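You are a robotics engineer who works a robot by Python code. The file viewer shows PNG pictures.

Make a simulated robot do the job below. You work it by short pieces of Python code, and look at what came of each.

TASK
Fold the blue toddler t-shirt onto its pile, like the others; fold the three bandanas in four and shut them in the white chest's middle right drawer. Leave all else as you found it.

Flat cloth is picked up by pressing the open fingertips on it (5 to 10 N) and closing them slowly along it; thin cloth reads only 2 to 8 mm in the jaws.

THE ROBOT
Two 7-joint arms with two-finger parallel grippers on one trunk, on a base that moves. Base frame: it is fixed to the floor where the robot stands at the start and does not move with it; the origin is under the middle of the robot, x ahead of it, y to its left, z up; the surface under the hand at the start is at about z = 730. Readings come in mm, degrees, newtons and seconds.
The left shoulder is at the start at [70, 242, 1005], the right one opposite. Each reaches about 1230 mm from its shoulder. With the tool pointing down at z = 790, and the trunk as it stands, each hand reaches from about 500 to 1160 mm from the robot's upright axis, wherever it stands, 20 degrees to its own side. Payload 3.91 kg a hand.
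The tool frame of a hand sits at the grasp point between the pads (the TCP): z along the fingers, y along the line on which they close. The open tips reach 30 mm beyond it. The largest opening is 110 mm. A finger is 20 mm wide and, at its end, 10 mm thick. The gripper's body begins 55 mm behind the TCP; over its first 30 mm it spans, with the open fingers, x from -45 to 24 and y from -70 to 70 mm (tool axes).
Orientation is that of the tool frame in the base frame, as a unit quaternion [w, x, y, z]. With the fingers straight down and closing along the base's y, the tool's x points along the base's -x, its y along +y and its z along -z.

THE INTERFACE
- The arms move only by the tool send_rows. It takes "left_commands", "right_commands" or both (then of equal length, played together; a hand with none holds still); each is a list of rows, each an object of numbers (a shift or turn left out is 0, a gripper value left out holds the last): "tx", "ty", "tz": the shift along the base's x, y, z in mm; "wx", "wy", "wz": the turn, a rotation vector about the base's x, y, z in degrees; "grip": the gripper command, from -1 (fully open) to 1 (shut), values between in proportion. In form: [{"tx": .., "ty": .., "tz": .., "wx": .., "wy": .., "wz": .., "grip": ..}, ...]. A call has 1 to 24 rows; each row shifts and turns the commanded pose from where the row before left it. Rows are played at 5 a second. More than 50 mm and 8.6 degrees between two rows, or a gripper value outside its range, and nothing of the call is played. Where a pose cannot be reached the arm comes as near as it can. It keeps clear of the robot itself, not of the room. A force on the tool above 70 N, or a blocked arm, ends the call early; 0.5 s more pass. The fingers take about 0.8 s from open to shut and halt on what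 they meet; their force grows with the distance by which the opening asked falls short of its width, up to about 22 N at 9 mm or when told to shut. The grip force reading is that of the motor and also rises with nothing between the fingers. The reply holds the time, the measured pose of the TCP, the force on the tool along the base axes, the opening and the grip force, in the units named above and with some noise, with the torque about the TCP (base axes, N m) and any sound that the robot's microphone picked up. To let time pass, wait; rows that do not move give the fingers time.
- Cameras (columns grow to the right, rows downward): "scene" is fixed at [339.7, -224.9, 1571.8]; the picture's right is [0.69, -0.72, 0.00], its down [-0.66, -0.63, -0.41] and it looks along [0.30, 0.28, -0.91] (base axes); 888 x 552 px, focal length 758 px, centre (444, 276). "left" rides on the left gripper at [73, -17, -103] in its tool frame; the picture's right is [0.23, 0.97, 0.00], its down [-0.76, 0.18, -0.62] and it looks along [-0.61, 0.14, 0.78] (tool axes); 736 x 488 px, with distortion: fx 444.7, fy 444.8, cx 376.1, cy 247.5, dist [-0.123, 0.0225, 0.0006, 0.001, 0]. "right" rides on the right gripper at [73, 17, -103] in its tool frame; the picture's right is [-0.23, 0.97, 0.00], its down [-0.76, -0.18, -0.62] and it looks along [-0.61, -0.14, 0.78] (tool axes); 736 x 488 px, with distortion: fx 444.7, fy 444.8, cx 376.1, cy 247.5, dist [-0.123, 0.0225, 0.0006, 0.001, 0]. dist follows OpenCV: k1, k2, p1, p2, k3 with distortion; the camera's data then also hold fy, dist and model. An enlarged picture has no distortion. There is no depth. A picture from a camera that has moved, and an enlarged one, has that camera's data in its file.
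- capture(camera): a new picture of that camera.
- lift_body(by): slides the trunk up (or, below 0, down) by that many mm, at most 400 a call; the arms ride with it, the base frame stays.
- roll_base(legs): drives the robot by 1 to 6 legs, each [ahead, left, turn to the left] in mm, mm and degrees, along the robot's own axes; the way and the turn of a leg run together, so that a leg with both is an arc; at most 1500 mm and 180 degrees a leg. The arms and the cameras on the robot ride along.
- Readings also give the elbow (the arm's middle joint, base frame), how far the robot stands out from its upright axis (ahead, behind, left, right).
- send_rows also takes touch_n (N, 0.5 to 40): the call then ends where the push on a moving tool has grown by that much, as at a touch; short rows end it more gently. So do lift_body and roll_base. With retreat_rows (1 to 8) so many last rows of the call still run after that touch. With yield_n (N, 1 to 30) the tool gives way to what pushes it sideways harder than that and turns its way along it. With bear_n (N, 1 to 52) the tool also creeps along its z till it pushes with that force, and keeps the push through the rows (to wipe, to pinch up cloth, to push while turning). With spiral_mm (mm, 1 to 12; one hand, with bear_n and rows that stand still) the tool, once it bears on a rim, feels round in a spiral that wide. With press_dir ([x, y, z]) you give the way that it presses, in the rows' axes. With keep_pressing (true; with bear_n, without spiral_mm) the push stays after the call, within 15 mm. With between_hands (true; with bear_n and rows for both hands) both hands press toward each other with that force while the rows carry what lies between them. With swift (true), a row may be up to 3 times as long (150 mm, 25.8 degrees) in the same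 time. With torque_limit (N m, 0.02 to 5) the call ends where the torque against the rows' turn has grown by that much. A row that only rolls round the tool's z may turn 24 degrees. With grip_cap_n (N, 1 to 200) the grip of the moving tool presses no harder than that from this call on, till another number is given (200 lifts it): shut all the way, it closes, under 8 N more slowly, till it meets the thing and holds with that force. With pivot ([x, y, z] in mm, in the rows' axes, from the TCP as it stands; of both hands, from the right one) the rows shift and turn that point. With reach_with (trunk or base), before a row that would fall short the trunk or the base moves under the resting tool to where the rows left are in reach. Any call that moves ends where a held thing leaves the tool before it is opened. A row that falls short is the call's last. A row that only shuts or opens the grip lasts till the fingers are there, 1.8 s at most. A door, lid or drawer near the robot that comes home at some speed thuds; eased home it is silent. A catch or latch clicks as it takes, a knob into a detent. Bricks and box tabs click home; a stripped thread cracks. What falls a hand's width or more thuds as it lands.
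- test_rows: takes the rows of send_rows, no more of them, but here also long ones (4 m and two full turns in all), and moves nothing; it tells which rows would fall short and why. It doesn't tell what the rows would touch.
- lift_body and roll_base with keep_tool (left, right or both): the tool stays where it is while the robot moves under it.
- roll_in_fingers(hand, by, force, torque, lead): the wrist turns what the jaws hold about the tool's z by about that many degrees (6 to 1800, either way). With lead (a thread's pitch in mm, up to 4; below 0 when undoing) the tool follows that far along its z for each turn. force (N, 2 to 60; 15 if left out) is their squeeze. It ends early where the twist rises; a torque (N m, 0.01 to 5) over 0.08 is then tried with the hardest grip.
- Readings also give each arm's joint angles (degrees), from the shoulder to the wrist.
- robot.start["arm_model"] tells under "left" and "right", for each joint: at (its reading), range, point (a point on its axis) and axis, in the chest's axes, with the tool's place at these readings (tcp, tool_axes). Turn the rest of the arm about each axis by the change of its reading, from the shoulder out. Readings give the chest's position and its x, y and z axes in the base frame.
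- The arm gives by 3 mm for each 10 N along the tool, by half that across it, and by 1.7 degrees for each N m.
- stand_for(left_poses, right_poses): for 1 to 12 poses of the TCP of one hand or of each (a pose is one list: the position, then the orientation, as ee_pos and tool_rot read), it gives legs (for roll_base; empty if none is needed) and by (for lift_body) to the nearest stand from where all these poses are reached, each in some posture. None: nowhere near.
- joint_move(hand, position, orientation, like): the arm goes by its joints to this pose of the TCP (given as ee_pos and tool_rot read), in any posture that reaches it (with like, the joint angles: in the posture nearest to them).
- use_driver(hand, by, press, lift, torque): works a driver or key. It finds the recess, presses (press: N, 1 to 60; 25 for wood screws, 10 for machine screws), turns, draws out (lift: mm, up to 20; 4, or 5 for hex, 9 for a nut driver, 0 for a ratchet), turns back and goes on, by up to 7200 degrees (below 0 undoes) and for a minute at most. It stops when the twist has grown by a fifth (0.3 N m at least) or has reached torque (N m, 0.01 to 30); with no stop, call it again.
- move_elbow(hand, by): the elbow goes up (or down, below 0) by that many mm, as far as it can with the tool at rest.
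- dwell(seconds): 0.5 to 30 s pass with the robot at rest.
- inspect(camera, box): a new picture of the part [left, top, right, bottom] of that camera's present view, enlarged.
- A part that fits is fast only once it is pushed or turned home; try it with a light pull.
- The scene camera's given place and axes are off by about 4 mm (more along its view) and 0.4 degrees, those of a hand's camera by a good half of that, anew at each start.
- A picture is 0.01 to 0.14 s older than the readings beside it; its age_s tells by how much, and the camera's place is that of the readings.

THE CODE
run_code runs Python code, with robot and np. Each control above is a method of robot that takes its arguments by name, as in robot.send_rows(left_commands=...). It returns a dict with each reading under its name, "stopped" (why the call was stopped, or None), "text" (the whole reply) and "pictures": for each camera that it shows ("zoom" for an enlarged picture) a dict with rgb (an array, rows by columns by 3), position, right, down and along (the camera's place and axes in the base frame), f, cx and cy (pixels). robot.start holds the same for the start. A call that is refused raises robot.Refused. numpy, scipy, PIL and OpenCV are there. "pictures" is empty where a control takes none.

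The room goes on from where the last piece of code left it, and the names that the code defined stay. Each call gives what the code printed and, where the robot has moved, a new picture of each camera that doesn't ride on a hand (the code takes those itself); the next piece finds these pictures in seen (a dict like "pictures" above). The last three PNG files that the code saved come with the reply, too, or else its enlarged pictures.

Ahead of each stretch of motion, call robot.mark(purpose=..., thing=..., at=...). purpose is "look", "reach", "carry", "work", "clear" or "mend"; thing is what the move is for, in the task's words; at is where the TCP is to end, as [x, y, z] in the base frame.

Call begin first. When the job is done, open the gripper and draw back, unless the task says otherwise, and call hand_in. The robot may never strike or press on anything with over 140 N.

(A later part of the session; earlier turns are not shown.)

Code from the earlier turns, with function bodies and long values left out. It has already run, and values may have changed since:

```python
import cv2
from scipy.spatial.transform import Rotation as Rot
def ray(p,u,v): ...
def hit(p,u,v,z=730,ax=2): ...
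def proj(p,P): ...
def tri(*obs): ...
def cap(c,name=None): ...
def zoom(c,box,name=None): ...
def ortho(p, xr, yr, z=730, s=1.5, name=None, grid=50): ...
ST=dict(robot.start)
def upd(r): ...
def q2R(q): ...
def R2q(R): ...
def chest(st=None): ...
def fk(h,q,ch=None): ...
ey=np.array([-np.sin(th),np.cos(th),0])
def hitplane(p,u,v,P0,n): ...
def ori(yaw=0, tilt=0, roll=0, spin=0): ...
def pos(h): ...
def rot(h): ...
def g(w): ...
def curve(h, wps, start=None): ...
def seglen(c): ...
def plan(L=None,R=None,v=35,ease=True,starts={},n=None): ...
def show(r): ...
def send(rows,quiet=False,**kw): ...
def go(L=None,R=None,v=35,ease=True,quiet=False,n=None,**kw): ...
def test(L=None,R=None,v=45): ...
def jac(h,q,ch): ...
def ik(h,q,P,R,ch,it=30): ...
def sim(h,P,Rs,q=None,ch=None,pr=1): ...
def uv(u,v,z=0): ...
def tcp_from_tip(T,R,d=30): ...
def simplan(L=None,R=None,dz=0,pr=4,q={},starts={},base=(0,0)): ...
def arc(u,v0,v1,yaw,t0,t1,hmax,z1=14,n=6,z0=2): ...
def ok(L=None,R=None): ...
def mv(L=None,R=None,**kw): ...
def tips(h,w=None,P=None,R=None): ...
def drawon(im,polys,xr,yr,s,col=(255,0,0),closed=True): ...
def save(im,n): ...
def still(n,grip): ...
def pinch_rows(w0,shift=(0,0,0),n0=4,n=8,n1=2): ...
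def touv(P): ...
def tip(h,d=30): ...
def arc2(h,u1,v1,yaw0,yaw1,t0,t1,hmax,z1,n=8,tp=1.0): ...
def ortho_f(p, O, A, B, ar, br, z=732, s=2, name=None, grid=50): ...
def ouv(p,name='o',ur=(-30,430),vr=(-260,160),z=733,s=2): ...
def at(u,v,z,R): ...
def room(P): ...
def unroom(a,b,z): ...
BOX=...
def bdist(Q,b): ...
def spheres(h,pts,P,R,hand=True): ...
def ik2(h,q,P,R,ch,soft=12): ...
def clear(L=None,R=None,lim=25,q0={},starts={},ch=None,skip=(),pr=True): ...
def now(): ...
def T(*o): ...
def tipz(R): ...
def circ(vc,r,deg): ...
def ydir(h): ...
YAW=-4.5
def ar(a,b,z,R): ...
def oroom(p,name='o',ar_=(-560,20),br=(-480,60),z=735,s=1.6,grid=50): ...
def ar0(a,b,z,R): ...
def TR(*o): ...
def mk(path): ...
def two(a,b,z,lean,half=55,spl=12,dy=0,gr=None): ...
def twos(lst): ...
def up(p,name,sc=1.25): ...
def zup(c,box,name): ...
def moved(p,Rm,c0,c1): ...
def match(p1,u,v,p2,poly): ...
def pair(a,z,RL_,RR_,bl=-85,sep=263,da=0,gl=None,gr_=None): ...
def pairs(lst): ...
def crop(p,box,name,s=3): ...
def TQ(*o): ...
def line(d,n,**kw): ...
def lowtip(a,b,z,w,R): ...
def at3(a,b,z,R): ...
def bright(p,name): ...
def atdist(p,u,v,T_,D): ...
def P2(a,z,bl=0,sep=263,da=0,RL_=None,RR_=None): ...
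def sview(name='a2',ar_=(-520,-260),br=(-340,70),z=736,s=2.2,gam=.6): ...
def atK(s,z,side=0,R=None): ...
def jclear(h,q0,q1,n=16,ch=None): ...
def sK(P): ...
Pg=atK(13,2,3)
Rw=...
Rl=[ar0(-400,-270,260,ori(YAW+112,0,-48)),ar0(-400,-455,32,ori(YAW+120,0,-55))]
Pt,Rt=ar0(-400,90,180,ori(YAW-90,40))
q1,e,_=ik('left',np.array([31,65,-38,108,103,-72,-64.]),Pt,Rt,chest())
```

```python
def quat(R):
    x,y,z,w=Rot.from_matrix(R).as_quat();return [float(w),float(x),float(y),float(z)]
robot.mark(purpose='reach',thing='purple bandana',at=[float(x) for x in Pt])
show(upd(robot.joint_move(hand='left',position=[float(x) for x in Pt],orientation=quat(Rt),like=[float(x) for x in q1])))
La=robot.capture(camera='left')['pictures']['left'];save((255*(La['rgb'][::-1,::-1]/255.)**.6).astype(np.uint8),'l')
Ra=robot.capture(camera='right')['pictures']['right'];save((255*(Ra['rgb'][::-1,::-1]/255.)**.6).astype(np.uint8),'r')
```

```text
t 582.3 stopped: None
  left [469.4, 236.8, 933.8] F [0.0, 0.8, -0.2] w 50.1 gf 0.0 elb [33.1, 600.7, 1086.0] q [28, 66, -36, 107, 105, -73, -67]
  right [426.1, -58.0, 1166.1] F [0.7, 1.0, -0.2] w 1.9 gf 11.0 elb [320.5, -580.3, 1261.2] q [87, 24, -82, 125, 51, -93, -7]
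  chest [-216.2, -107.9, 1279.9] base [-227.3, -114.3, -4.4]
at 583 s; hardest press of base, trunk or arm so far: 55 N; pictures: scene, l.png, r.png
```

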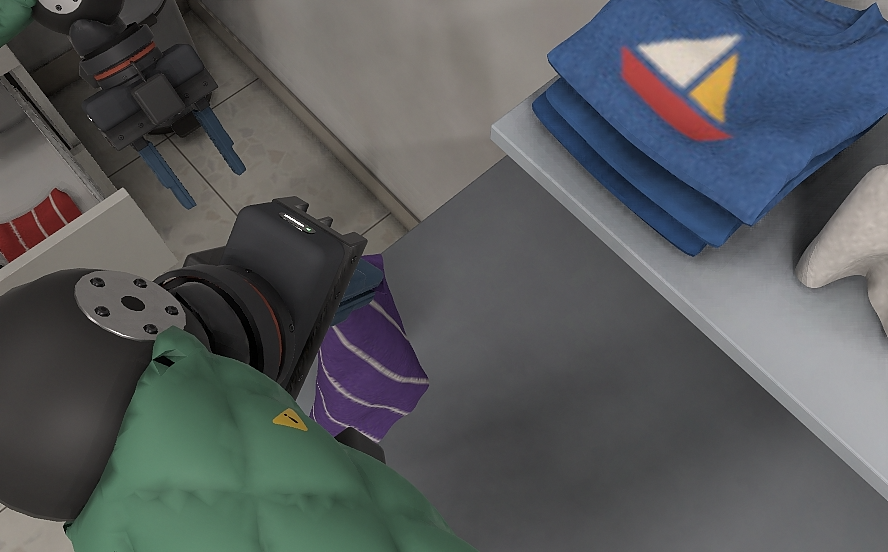

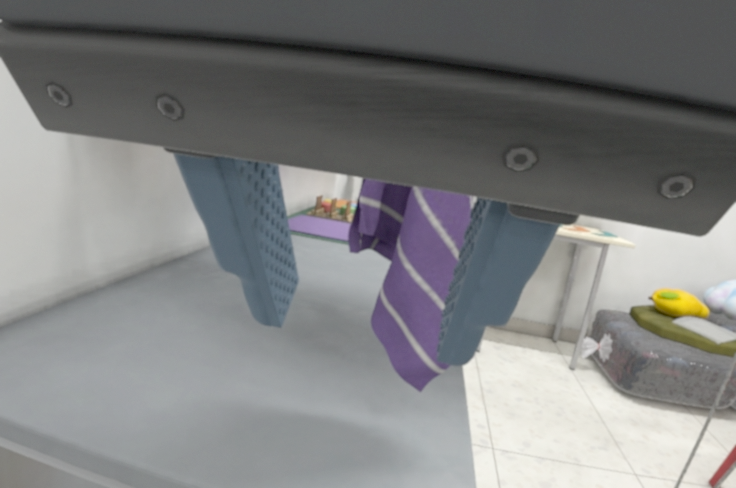

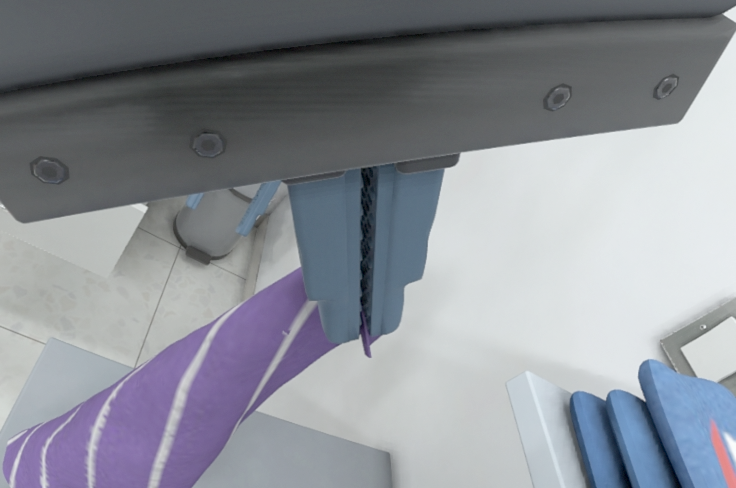

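```python
def bz(c,box,name,flip=None):
    p=zoom(c,box);im=(255*(p['rgb']/255.)**.6).astype(np.uint8)
    if flip is None: flip=c!='scene'
    save(np.ascontiguousarray(im[::-1,::-1]) if flip else im,name);p['flip']=flip;return p
def uv(p,u,v):
    H,W_=p['rgb'].shape[:2]
    return (p,W_-1-u,H-1-v) if p.get('flip') else (p,u,v)
Lz=bz('left',[190,80,490,330],'l');Sz=bz('scene',[270,240,490,470],'s');Rz=bz('right',[380,0,736,260],'r')
```

```text
at 583 s; hardest press of base, trunk or arm so far: 55 N; pictures: l.png, s.png, r.png
```

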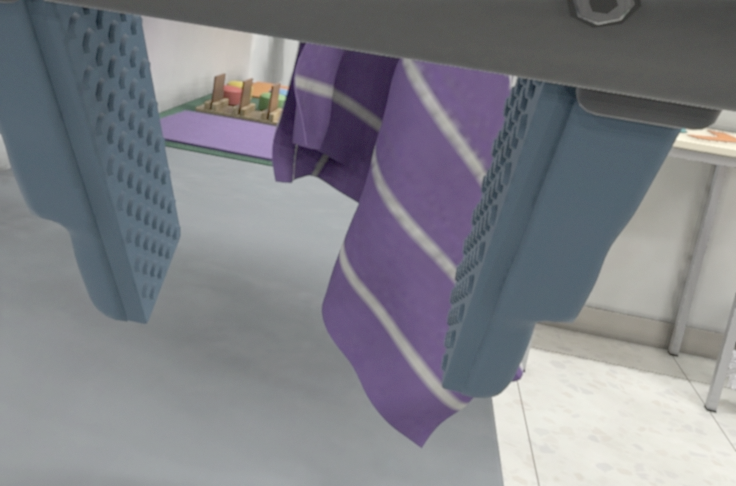

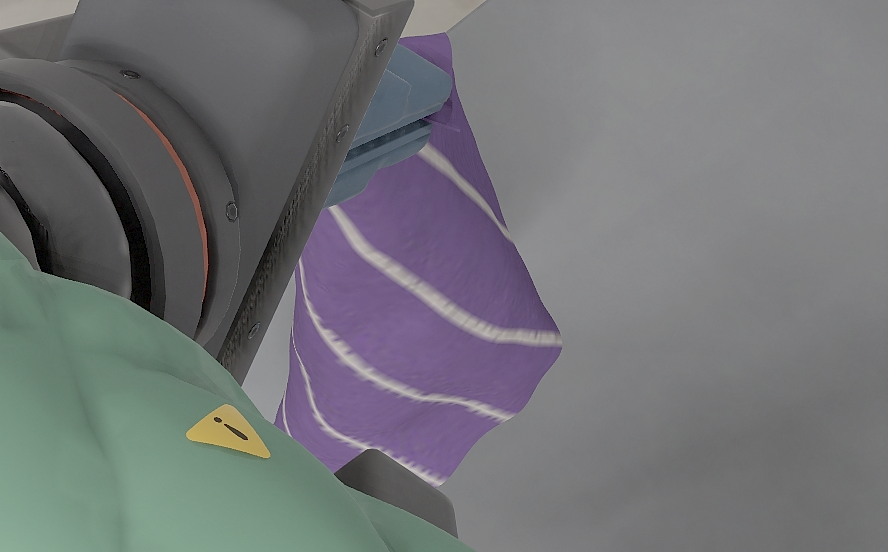

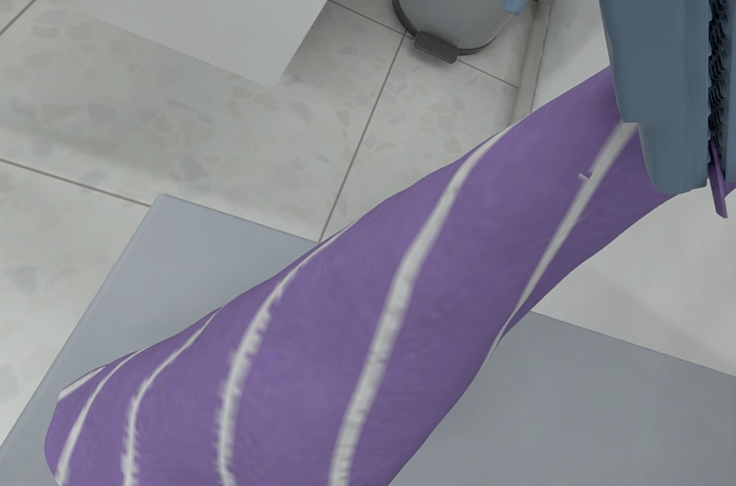

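```python
Rl=[ar0(-392,-215,320,ori(YAW+109,0,-44)),ar0(-382,-320,175,ori(YAW+115,0,-50)),ar0(-370,-465,32,ori(YAW+120,0,-55))]
c=clear(None,Rl)
robot.mark(purpose='work',thing='purple bandana',at=[float(x) for x in Rl[-1][0]])
if c>15: mv(None,Rl)
La=robot.capture(camera='left')['pictures']['left'];save((255*(La['rgb'][::-1,::-1]/255.)**.6).astype(np.uint8),'l')
S=sview('a2',(-520,-200),(-480,30),z=736,s=1.8)
```

```text
right N 16 err 0.0 q [ 58  58 -99 117  -6 -36  -9] elb [  63. -808. 1107.] {'table': (26, 'body', 16)}
 arm-arm 316 at 3
t 586.7 stopped: None
  left [469.4, 237.0, 933.7] F [0.1, 0.0, 0.3] w 50.1 gf 0.1 elb [31.5, 599.3, 1088.1] q [28, 66, -36, 106, 105, -73, -67]
  right [435.0, -346.2, 780.1] F [0.2, -0.4, -0.3] w 1.9 gf 11.2 elb [65.7, -809.5, 1100.3] q [58, 57, -99, 117, -5, -36, -10]
  chest [-216.7, -109.6, 1279.4] base [-227.3, -114.3, -4.4]
at 587 s; hardest press of base, trunk or arm so far: 55 N; pictures: scene, l.png, a2.png
```

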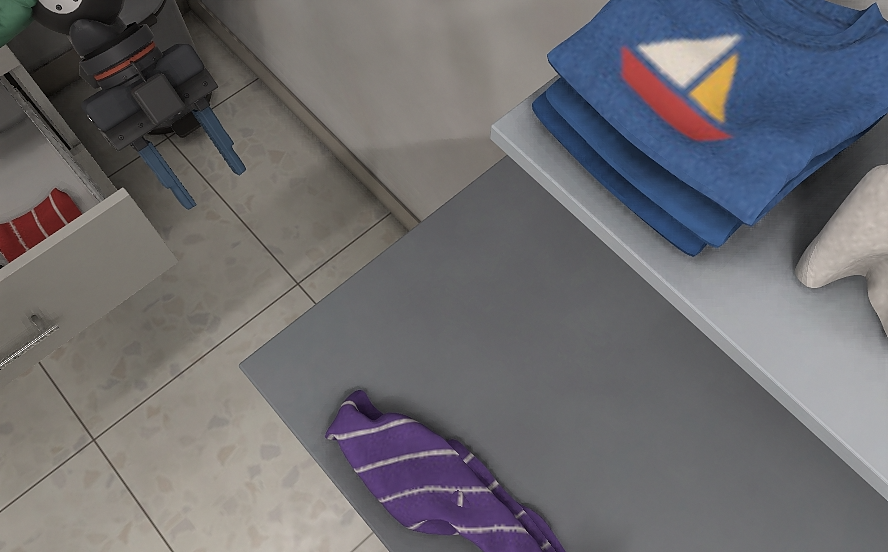

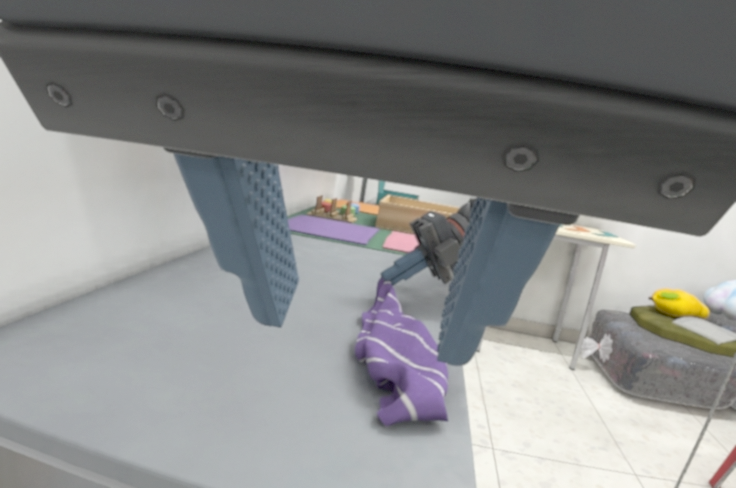

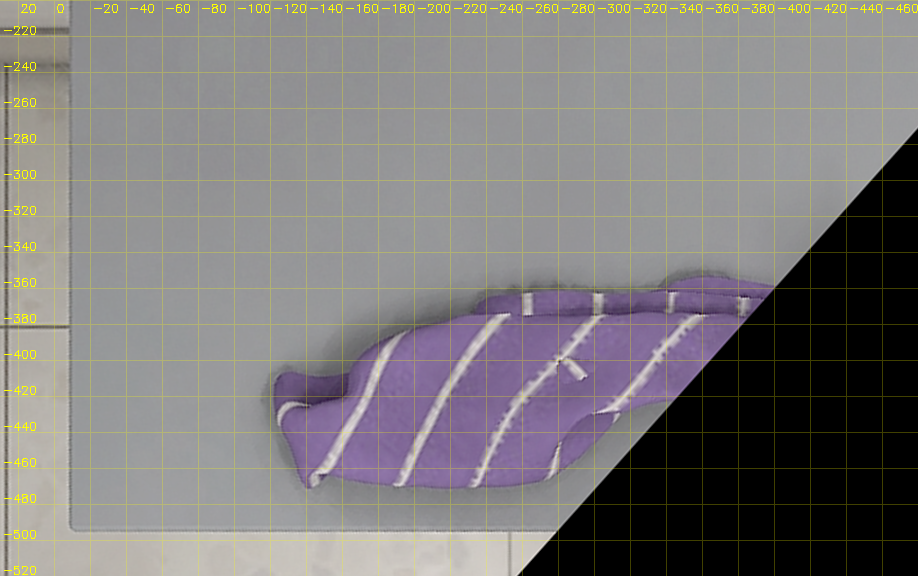

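```python
Lz=bz('left',[280,55,410,215],'l');Sz=bz('scene',[310,370,590,552],'s')
Ra=robot.capture(camera='right')['pictures']['right'];save((255*(Ra['rgb'][::-1,::-1]/255.)**.6).astype(np.uint8),'r')
```

```text
at 587 s; hardest press of base, trunk or arm so far: 55 N; pictures: l.png, s.png, r.png
```

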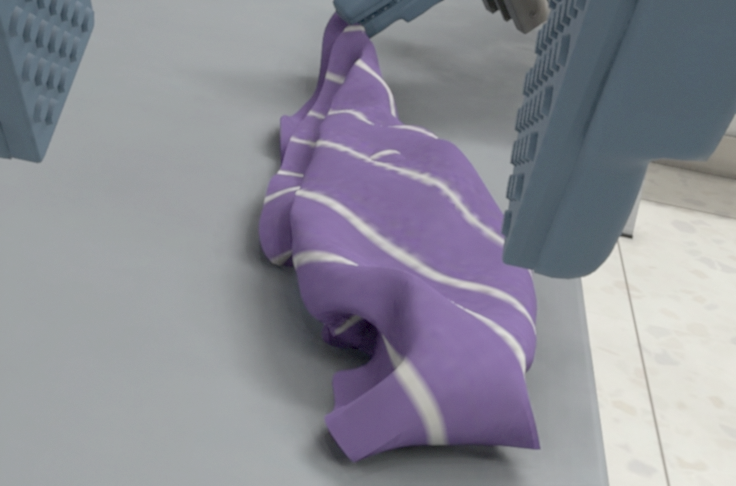

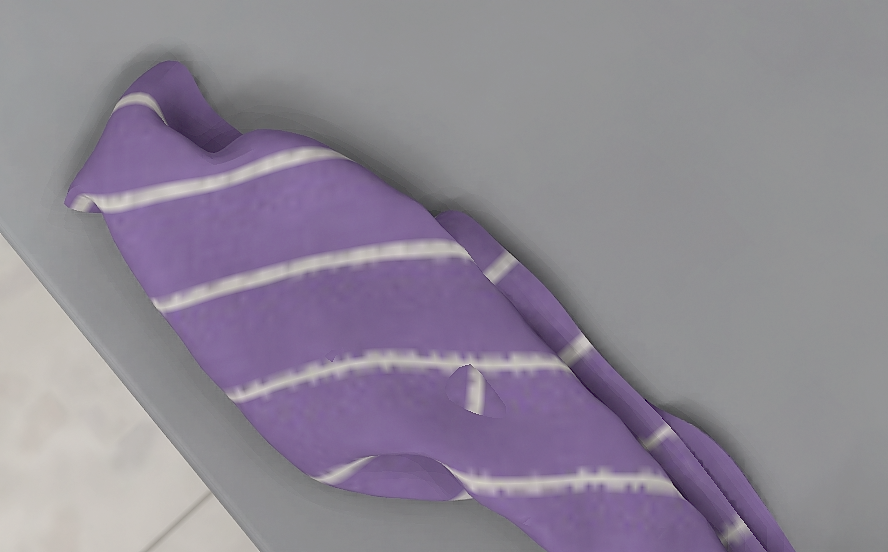

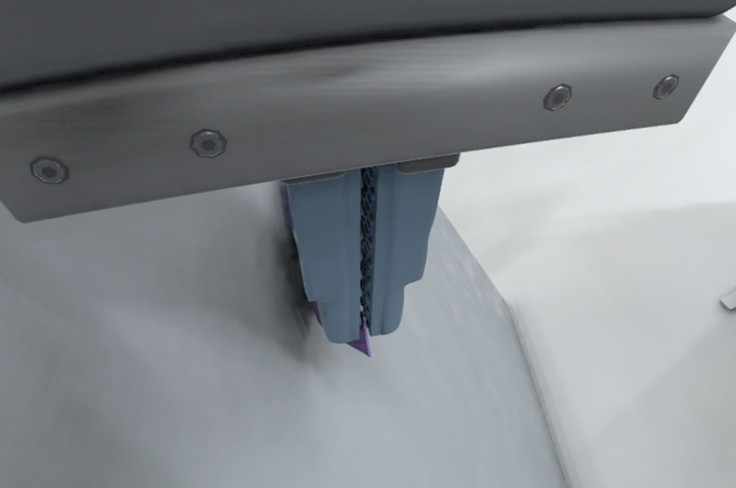

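```python
o,d=ray(La,735-420,487-390)
for b in (-140,-170,-200,-230):
    t=(b-room(o).ravel()[1])/(d@ey);print(room(o+d*t).round())
Lz2=bz('left',[300,55,385,125],'l');Lz3=bz('left',[320,95,400,190],'l2');Sz2=bz('scene',[410,420,590,552],'s')
```

```text
[[-442. -140.  757.]]
[[-444. -170.  740.]]
[[-446. -200.  723.]]
[[-448. -230.  707.]]
at 587 s; hardest press of base, trunk or arm so far: 55 N; pictures: l.png, l2.png, s.png
```

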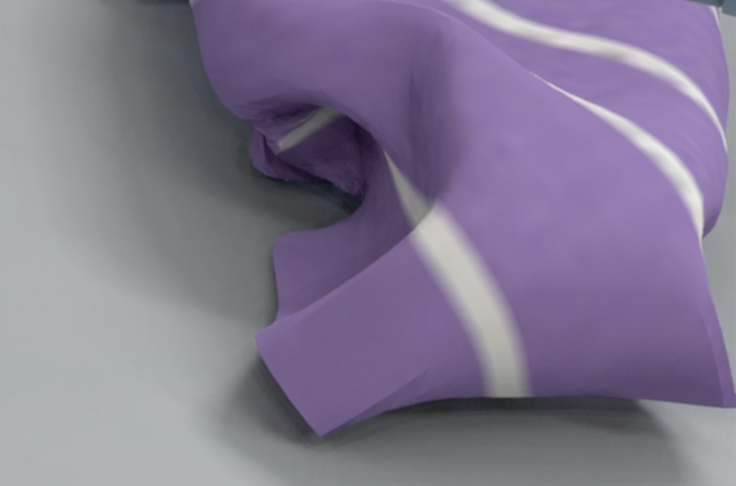

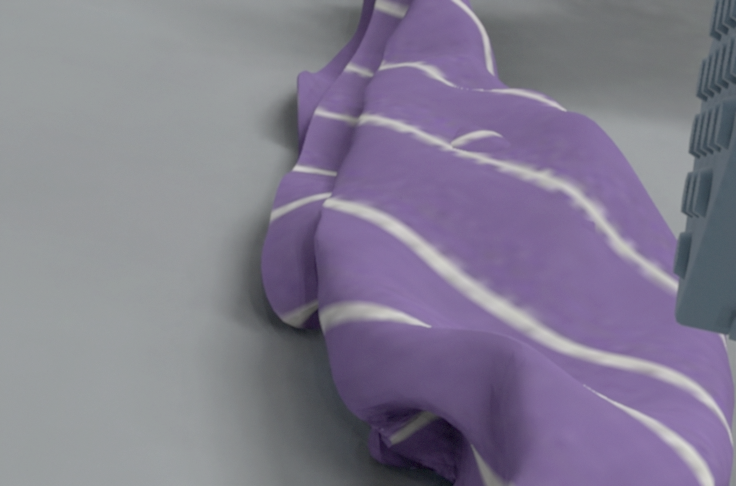

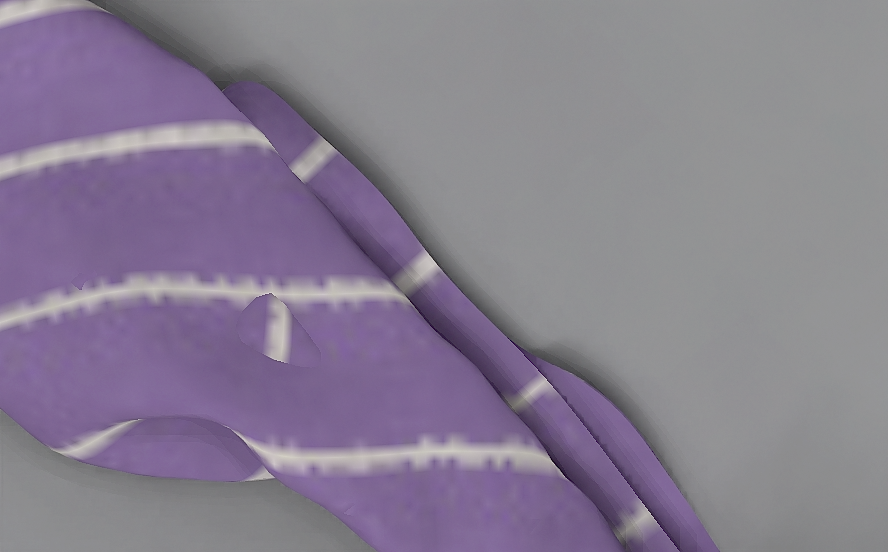

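```python
Sz3=bz('scene',[315,375,395,450],'s')
im=(255*(Sz3['rgb']/255.)**.6).astype(np.uint8).copy()
for nm,(u,v),col in [('C',(322,435),(255,0,0)),('ridge',(257,335),(0,255,0)),('stripe',(508,396),(0,0,255)),('fold',(732,406),(255,255,0)),('low',(275,240),(0,255,255))]:
    P_=[hit(*uv(Lz2,u,v),730.5+z) for z in (0,5,10,15,20,25,30)]
    print(nm,[room(x).ravel()[:2].round() for x in P_[::2]])
    for i,x in enumerate(proj(Sz3,P_)): cv2.circle(im,(int(x[0]),int(x[1])),5 if i==0 else 3,col,-1)
save(im,'s')
```

```text
C [array([-418., -112.]), array([-418.,  -98.]), array([-418.,  -83.]), array([-418.,  -68.])]
ridge [array([-407., -131.]), array([-407., -115.]), array([-408., -100.]), array([-408.,  -84.])]
stripe [array([-442., -131.]), array([-441., -115.]), array([-440., -100.]), array([-439.,  -84.])]
fold [array([-473., -141.]), array([-470., -125.]), array([-468., -109.]), array([-466.,  -93.])]
low [array([-406., -156.]), array([-407., -139.]), array([-407., -122.]), array([-408., -106.])]
at 587 s; hardest press of base, trunk or arm so far: 55 N; pictures: s.png
```

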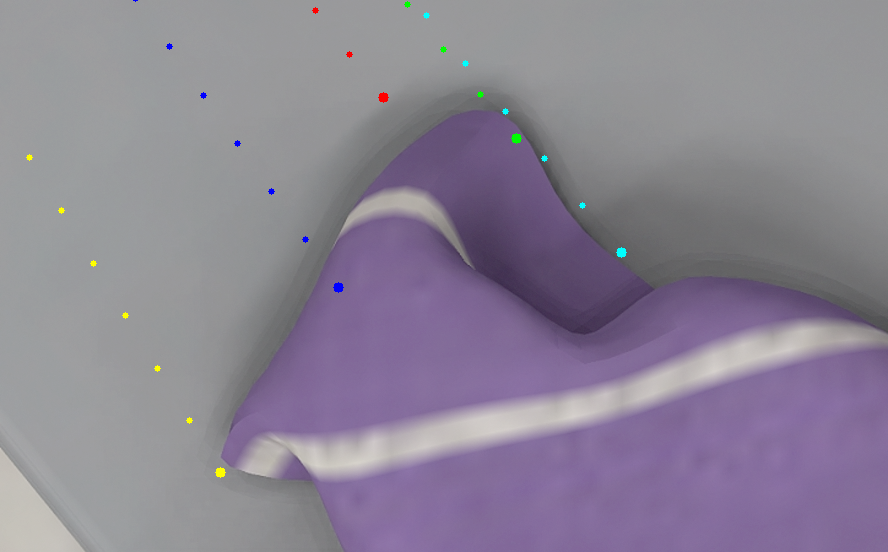

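```python
RLc=ori(YAW-115,15,0)
Lw=[ar(-412,-100,42,RLc)+(g(44),)]
c=clear(Lw,None)
robot.mark(purpose='reach',thing='purple bandana',at=[float(x) for x in Lw[-1][0]])
if c>15: mv(Lw,None)
Lb=bz('left',[180,40,560,290],'l')
```

```text
left N 8 err 0.0 q [ 39  46 -57 109  70 -87 -64] elb [156. 475. 981.] {}
 arm-arm 325 at 8
t 589.4 stopped: None
  left [446.0, 39.4, 800.9] F [-0.2, -0.2, 0.9] w 44.2 gf 0.1 elb [150.8, 474.3, 985.0] q [38, 46, -56, 108, 70, -86, -65]
  right [435.6, -348.3, 780.6] F [0.5, 0.5, -0.1] w 1.9 gf 11.5 elb [65.5, -808.1, 1104.0] q [58, 57, -99, 117, -5, -36, -10]
  chest [-217.3, -112.9, 1278.9] base [-227.3, -114.3, -4.4]
at 589 s; hardest press of base, trunk or arm so far: 55 N; pictures: scene, l.png
```

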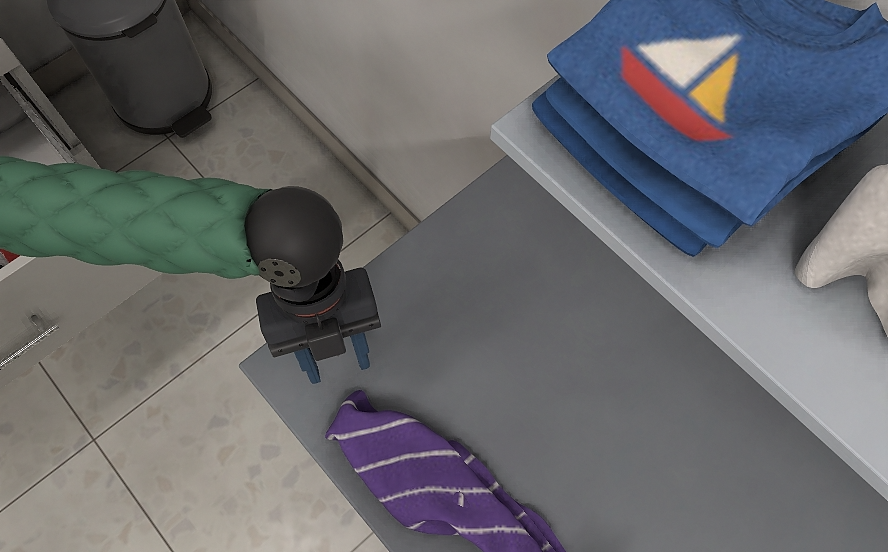

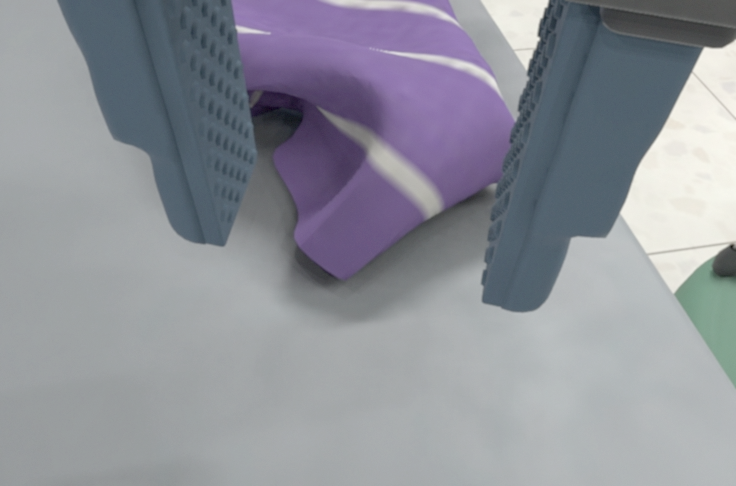

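```python
for nm,a_,b_ in [('C',(322,435),(341,279)),('ridge',(257,335),(296,236)),('stripe',(508,396),(435,214)),('low',(275,240),(274,155)),('stripe top',(425,215),(372,147))]:
    X_,e=tri(uv(Lz2,*a_),uv(Lb,*b_));print(nm,room(X_).ravel().round(1),e,room(hit(*uv(Lb,*b_),731.5)).ravel().round(1))
def overlay(p,h,poses,name):
    im=(255*(p['rgb']/255.)**.6).astype(np.uint8).copy()
    for (P_,R_,w_),col in zip(poses,[(255,0,0),(0,255,0),(0,0,255)]):
        for t in tips(h,w_,P_,R_):
            cv2.polylines(im,[proj(p,np.array(t)).astype(np.int32)],True,col,1)
    save(np.ascontiguousarray(im[::-1,::-1]) if p.get('flip') else im,name)
RLc2=ori(YAW-128,15,0)
overlay(Lb,'left',[ar(-418,-124,2,RLc2)+(38,)],'l')
```

```text
C [-416.8 -120.3  724.3] [1.4, 1.4] [-413.9 -113.7  731.5]
ridge [-406.3 -128.4  731.9] [0.6, 0.6] [-405.8 -128.4  731.5]
stripe [-441.8 -130.7  730.7] [0.0, 0.0] [-441.5 -129.9  731.5]
low [-405.7 -166.6  723.8] [0.1, 0.1] [-404.5 -158.1  731.5]
stripe top [-426.  -137.5  750. ] [0.5, 0.5] [-431.6 -157.2  731.5]
at 589 s; hardest press of base, trunk or arm so far: 55 N; pictures: l.png
```

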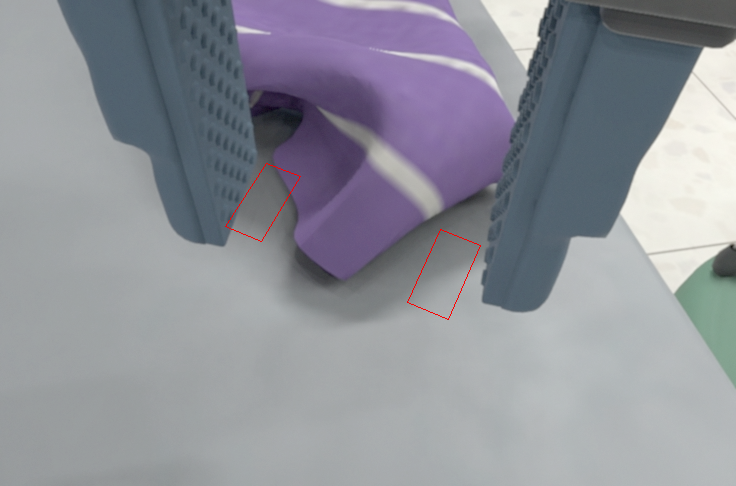

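```python
Pg=ar(-418,-123,2.5,RLc2)
robot.mark(purpose='reach',thing='purple bandana',at=[float(x) for x in Pg[0]])
mv([ar(-416,-117,16,ori(YAW-125,15,0))+(g(40),),Pg+(g(38),)],None,v=20)
r=send({'left_commands':[dict(tz=0.2,grip=g(22)),dict(tz=0.3,grip=g(8)),dict(tz=.5,grip=1),dict(tz=1,grip=1),dict(tz=1,grip=1)]})
Lb=bz('left',[180,40,560,290],'l')
```

```text
t 591.2 stopped: None
  left [438.8, 12.1, 764.8] F [-0.4, -0.5, -0.1] w 38.0 gf 0.1 elb [163.1, 451.1, 967.2] q [39, 43, -60, 105, 69, -87, -76]
  right [435.5, -348.5, 780.5] F [0.4, -0.2, 0.7] w 1.9 gf 11.4 elb [65.5, -808.1, 1104.0] q [58, 57, -99, 117, -5, -36, -10]
  chest [-217.2, -113.1, 1278.9] base [-227.3, -114.3, -4.4]
t 598.0 stopped: None
  left [439.5, 13.1, 769.4] F [0.1, 0.4, 1.2] w 2.1 gf 22.2 elb [160.7, 450.0, 970.8] q [40, 43, -60, 106, 68, -88, -76]
  right [435.5, -348.4, 780.6] F [-0.6, 0.1, 0.1] w 1.9 gf 11.1 elb [65.5, -808.1, 1104.0] q [58, 57, -99, 117, -5, -36, -10]
  chest [-217.2, -113.1, 1278.9] base [-227.3, -114.3, -4.4]
at 598 s; hardest press of base, trunk or arm so far: 55 N; pictures: scene, l.png
```

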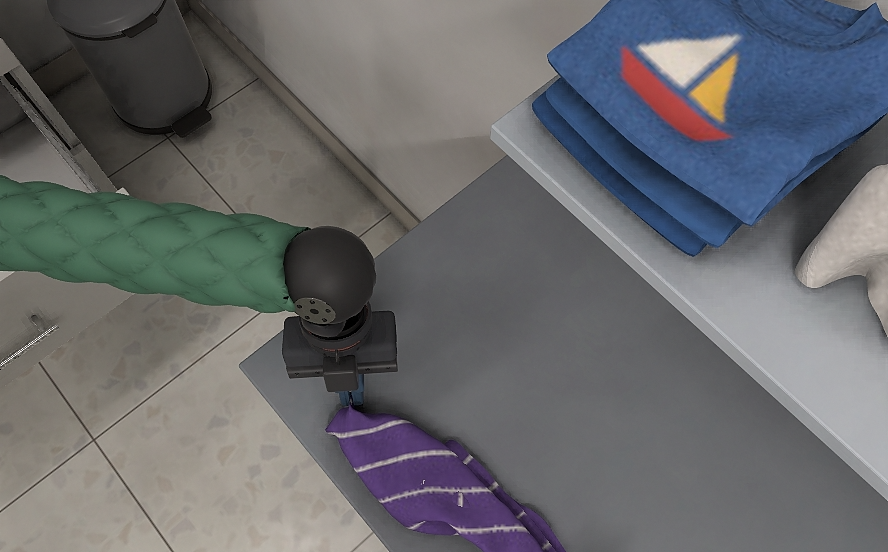

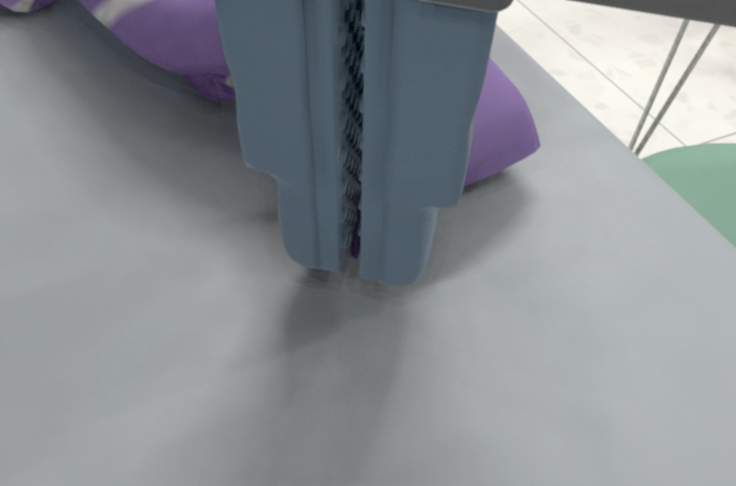

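```python
RLd=ori(YAW-95,15,0);RRd=ori(YAW+105,0,-55)
Lw=[ar0(-400,-70,110,ori(YAW-112,15,0)),ar0(-380,-20,265,RLd)];Rw=[ar0(-374,-430,125,ori(YAW+113,0,-55)),ar0(-380,-400,265,RRd)]
c=clear(Lw,Rw)
robot.mark(purpose='work',thing='purple bandana',at=[float(x) for x in Lw[-1][0]])
if c>15: mv(Lw,Rw)
La=robot.capture(camera='left')['pictures']['left'];save((255*(La['rgb'][::-1,::-1]/255.)**.6).astype(np.uint8),'l')
Ra=robot.capture(camera='right')['pictures']['right'];save((255*(Ra['rgb'][::-1,::-1]/255.)**.6).astype(np.uint8),'r')
Sz=bz('scene',[230,220,690,552],'s')
```

```text
left N 9 err 0.0 q [ 48  53 -45 114  83 -97 -44] elb [ 165.  524. 1071.] {}
right N 9 err 0.0 q [ 72  52 -92 135  17 -71  -9] elb [ 140. -786. 1170.] {'table': (28, 'body', 0)}
 arm-arm 295 at 0
t 600.9 stopped: None
  left [482.3, 115.4, 1023.2] F [-0.1, -0.3, 0.5] w 2.1 gf 21.9 elb [162.4, 527.5, 1076.8] q [49, 54, -45, 115, 83, -96, -45]
  right [422.3, -275.9, 1009.6] F [-0.2, 1.2, -0.9] w 1.9 gf 11.5 elb [133.1, -785.1, 1168.7] q [72, 52, -92, 135, 16, -70, -9]
  chest [-217.5, -112.1, 1280.1] base [-227.3, -114.3, -4.4]
at 601 s; hardest press of base, trunk or arm so far: 55 N; pictures: scene, l.png, r.png, s.png
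```

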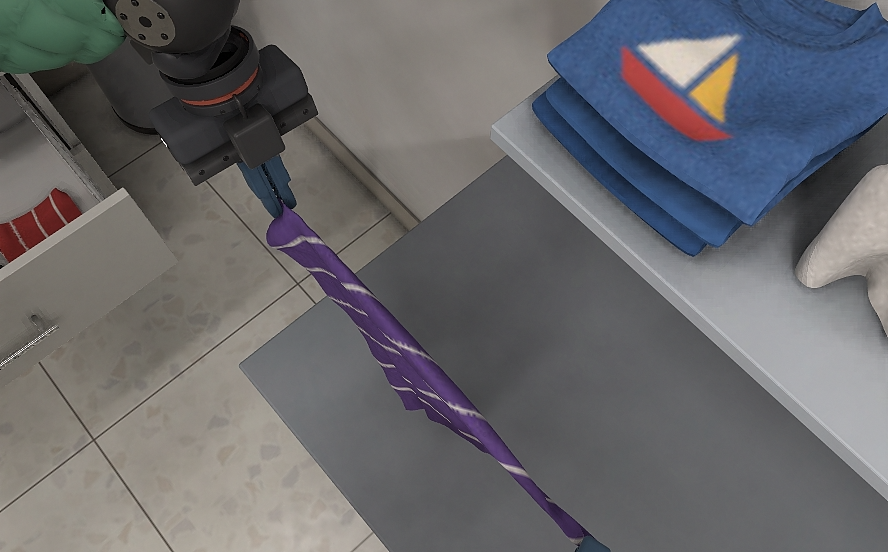

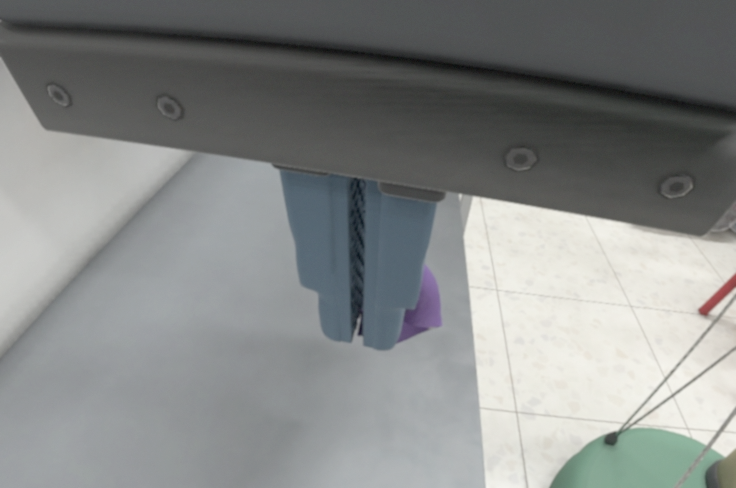

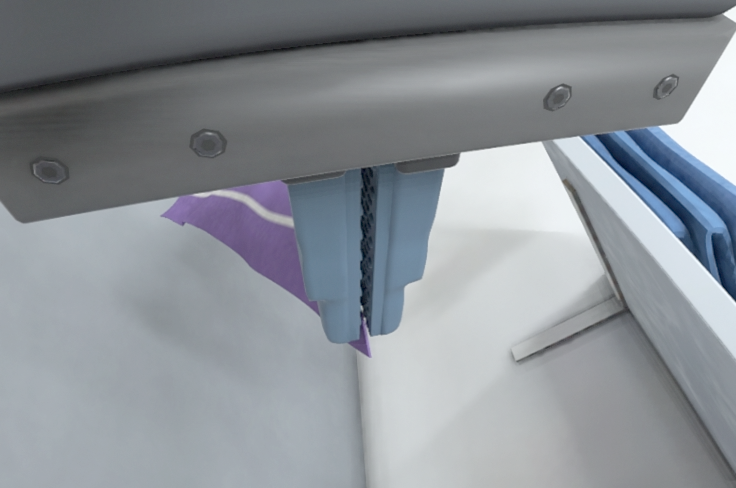

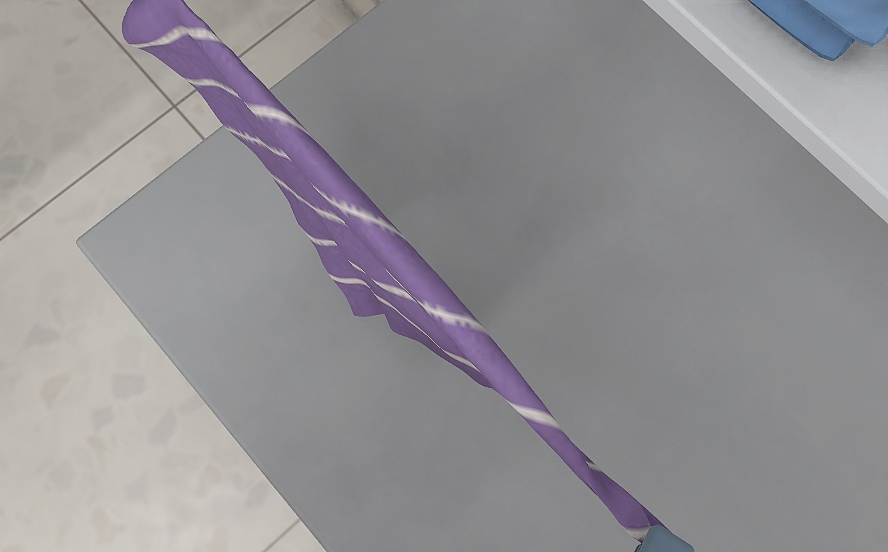

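```python
Rz=bz('right',[420,160,600,330],'r');Sz=bz('scene',[350,310,530,480],'s')
print(room(tri(uv(Sz,0,0),uv(Rz,0,0))[0]) if False else '')
```

```text
at 601 s; hardest press of base, trunk or arm so far: 55 N; pictures: r.png, s.png
```

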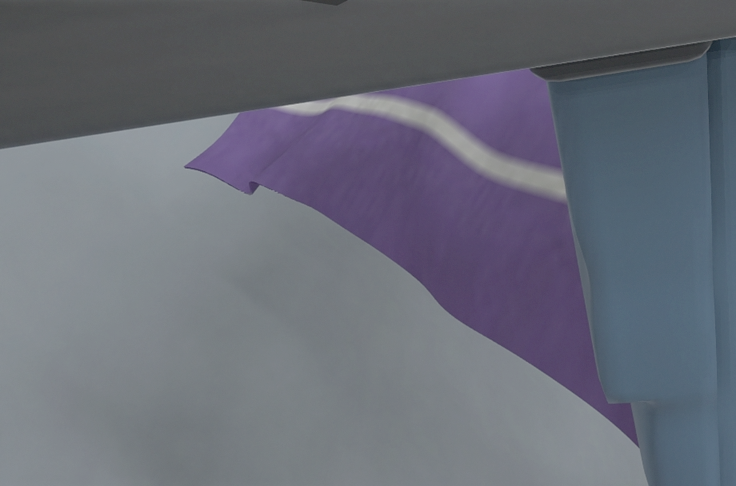

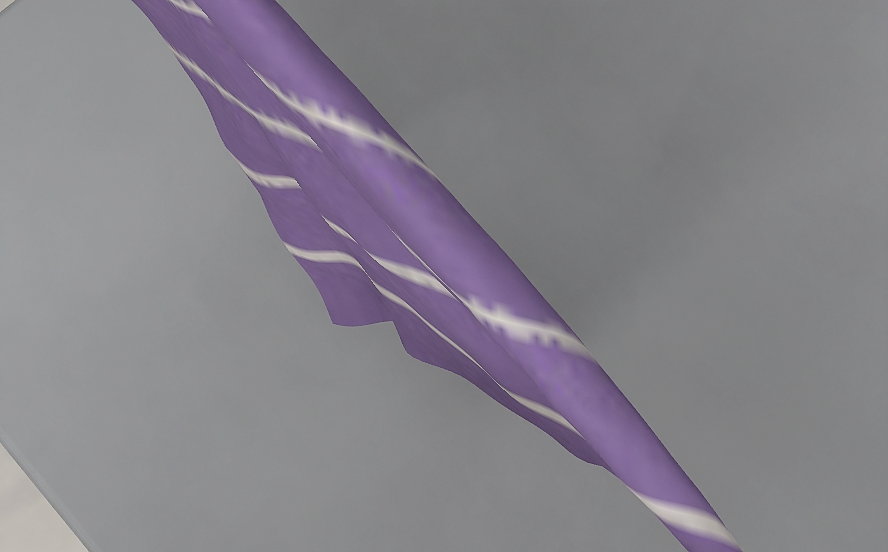

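```python
X_,e=tri(uv(Sz,333,323),uv(Rz,185,166));print(room(X_).round(),e)
X_,e=tri(uv(Sz,393,321),uv(Rz,251,194));print(room(X_).round(),e)
print(room(tip('left')),room(tip('right')))
Lz=bz('left',[250,110,480,330],'l')
```

```text
[[-395. -194.  812.]] [0.6, 0.6]
[[-383. -210.  831.]] [0.3, 0.3]
[[-378.5  -20.2  994.3]] [[-383.3 -400.6  992.5]]
at 601 s; hardest press of base, trunk or arm so far: 55 N; pictures: l.png
```

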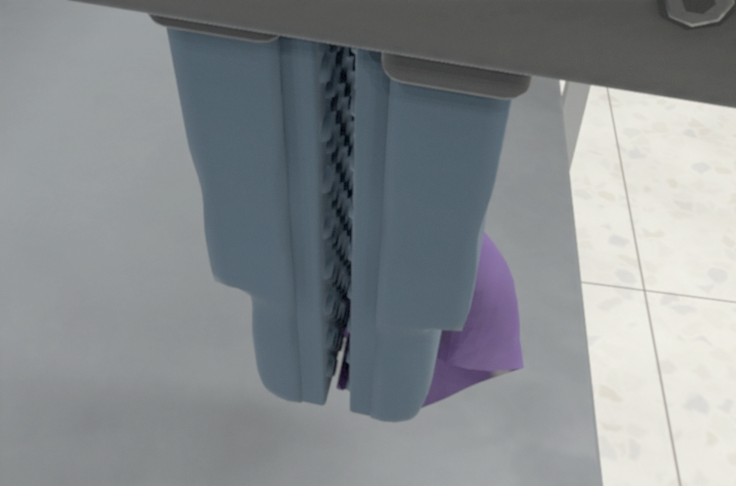

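```python
def diag(a,z,bl=-20,sep=378,RL_=None,RR_=None): return ar0(a,bl,z,RLd if RL_ is None else RL_),ar0(a,bl-sep,z,RRd if RR_ is None else RR_)
ww=[diag(-470,255),diag(-512,190),diag(-462,110),diag(-385,55),diag(-322,34)]
Lw=[x[0] for x in ww];Rw=[x[1] for x in ww]
c=clear(Lw,Rw)
robot.mark(purpose='work',thing='purple bandana',at=[float(x) for x in Lw[-1][0]])
if c>15: mv(Lw,Rw,v=30)
S=sview('a2',(-560,-240),(-440,30),z=734,s=1.9)
Sz=bz('scene',[300,380,520,552],'s')
```

```text
left N 14 err 0.0 q [ 40  47 -52  97  70 -83 -57] elb [156. 479. 992.] {}
right N 14 err 7.3 q [ 31  42 -64 114  -1 -55 -28] elb [  32. -711.  927.] {'table': (28, 'body', 14)}
 arm-arm 325 at 7
TEST: right hand would fall short: row 4 (row 4: joint 4 at its end (1 is at the shoulder); short by 47.0 mm and 0.0 degrees; another posture of the arm reaches the last pose; with reach_with the robot looks for a place from which the rows are in reach)
Traceback (most recent call last):
  File "code263", line 6, in <module>
    if c>15: mv(Lw,Rw,v=30)
             ~~^^^^^^^^^^^^
  File "code11", line 16, in mv
    if not ok(L,R): raise RuntimeError('not in reach')
                    ^^^^^^^^^^^^^^^^^^^^^^^^^^^^^^^^^^
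RuntimeError: not in reach
at 601 s; hardest press of base, trunk or arm so far: 55 N; pictures: scene
```

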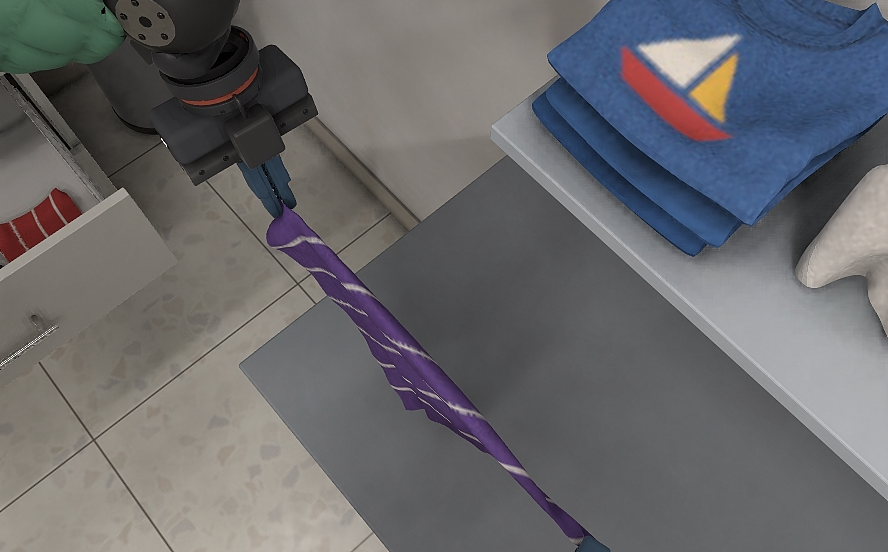

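```python
ww=[diag(-465,250,RR_=ori(YAW+102,0,-32)),diag(-505,185,RR_=ori(YAW+100,0,-20)),diag(-460,110,RR_=ori(YAW+100,0,-24)),diag(-385,55,RR_=ori(YAW+102,0,-36)),diag(-322,34,RR_=ori(YAW+105,0,-48))]
Lw=[x[0] for x in ww];Rw=[x[1] for x in ww]
c=clear(Lw,Rw);print(ok(Lw,Rw))
```

```text
left N 15 err 0.1 q [ 40  47 -52  97  70 -83 -57] elb [156. 479. 992.] {}
right N 15 err 0.0 q [ 61  45 -98 113   8 -57  -7] elb [ 153. -738. 1078.] {'table': (41, 'body', 15)}
 arm-arm 311 at 7
True
at 601 s; hardest press of base, trunk or arm so far: 55 N; pictures: scene
```

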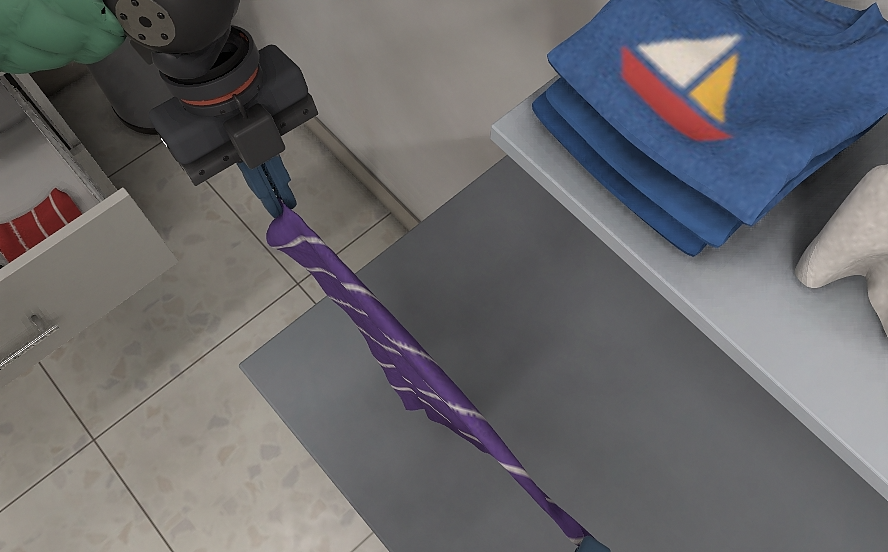

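```python
robot.mark(purpose='work',thing='purple bandana',at=[float(x) for x in Lw[-1][0]])
mv(Lw,Rw,v=30)
S=sview('a2',(-560,-240),(-440,30),z=734,s=1.9)
Sz=bz('scene',[300,380,520,552],'s')
```

```text
t 605.7 stopped: None
  left [536.3, 109.9, 794.8] F [0.9, 0.3, -0.5] w 2.1 gf 21.9 elb [152.8, 484.3, 993.7] q [39, 47, -52, 98, 70, -83, -57]
  right [489.0, -274.7, 787.7] F [0.2, -0.3, -0.6] w 1.9 gf 10.7 elb [153.1, -738.2, 1073.0] q [60, 45, -97, 114, 8, -58, -8]
  chest [-215.3, -111.4, 1279.3] base [-227.3, -114.3, -4.4]
at 606 s; hardest press of base, trunk or arm so far: 55 N; pictures: scene, a2.png, s.png
```

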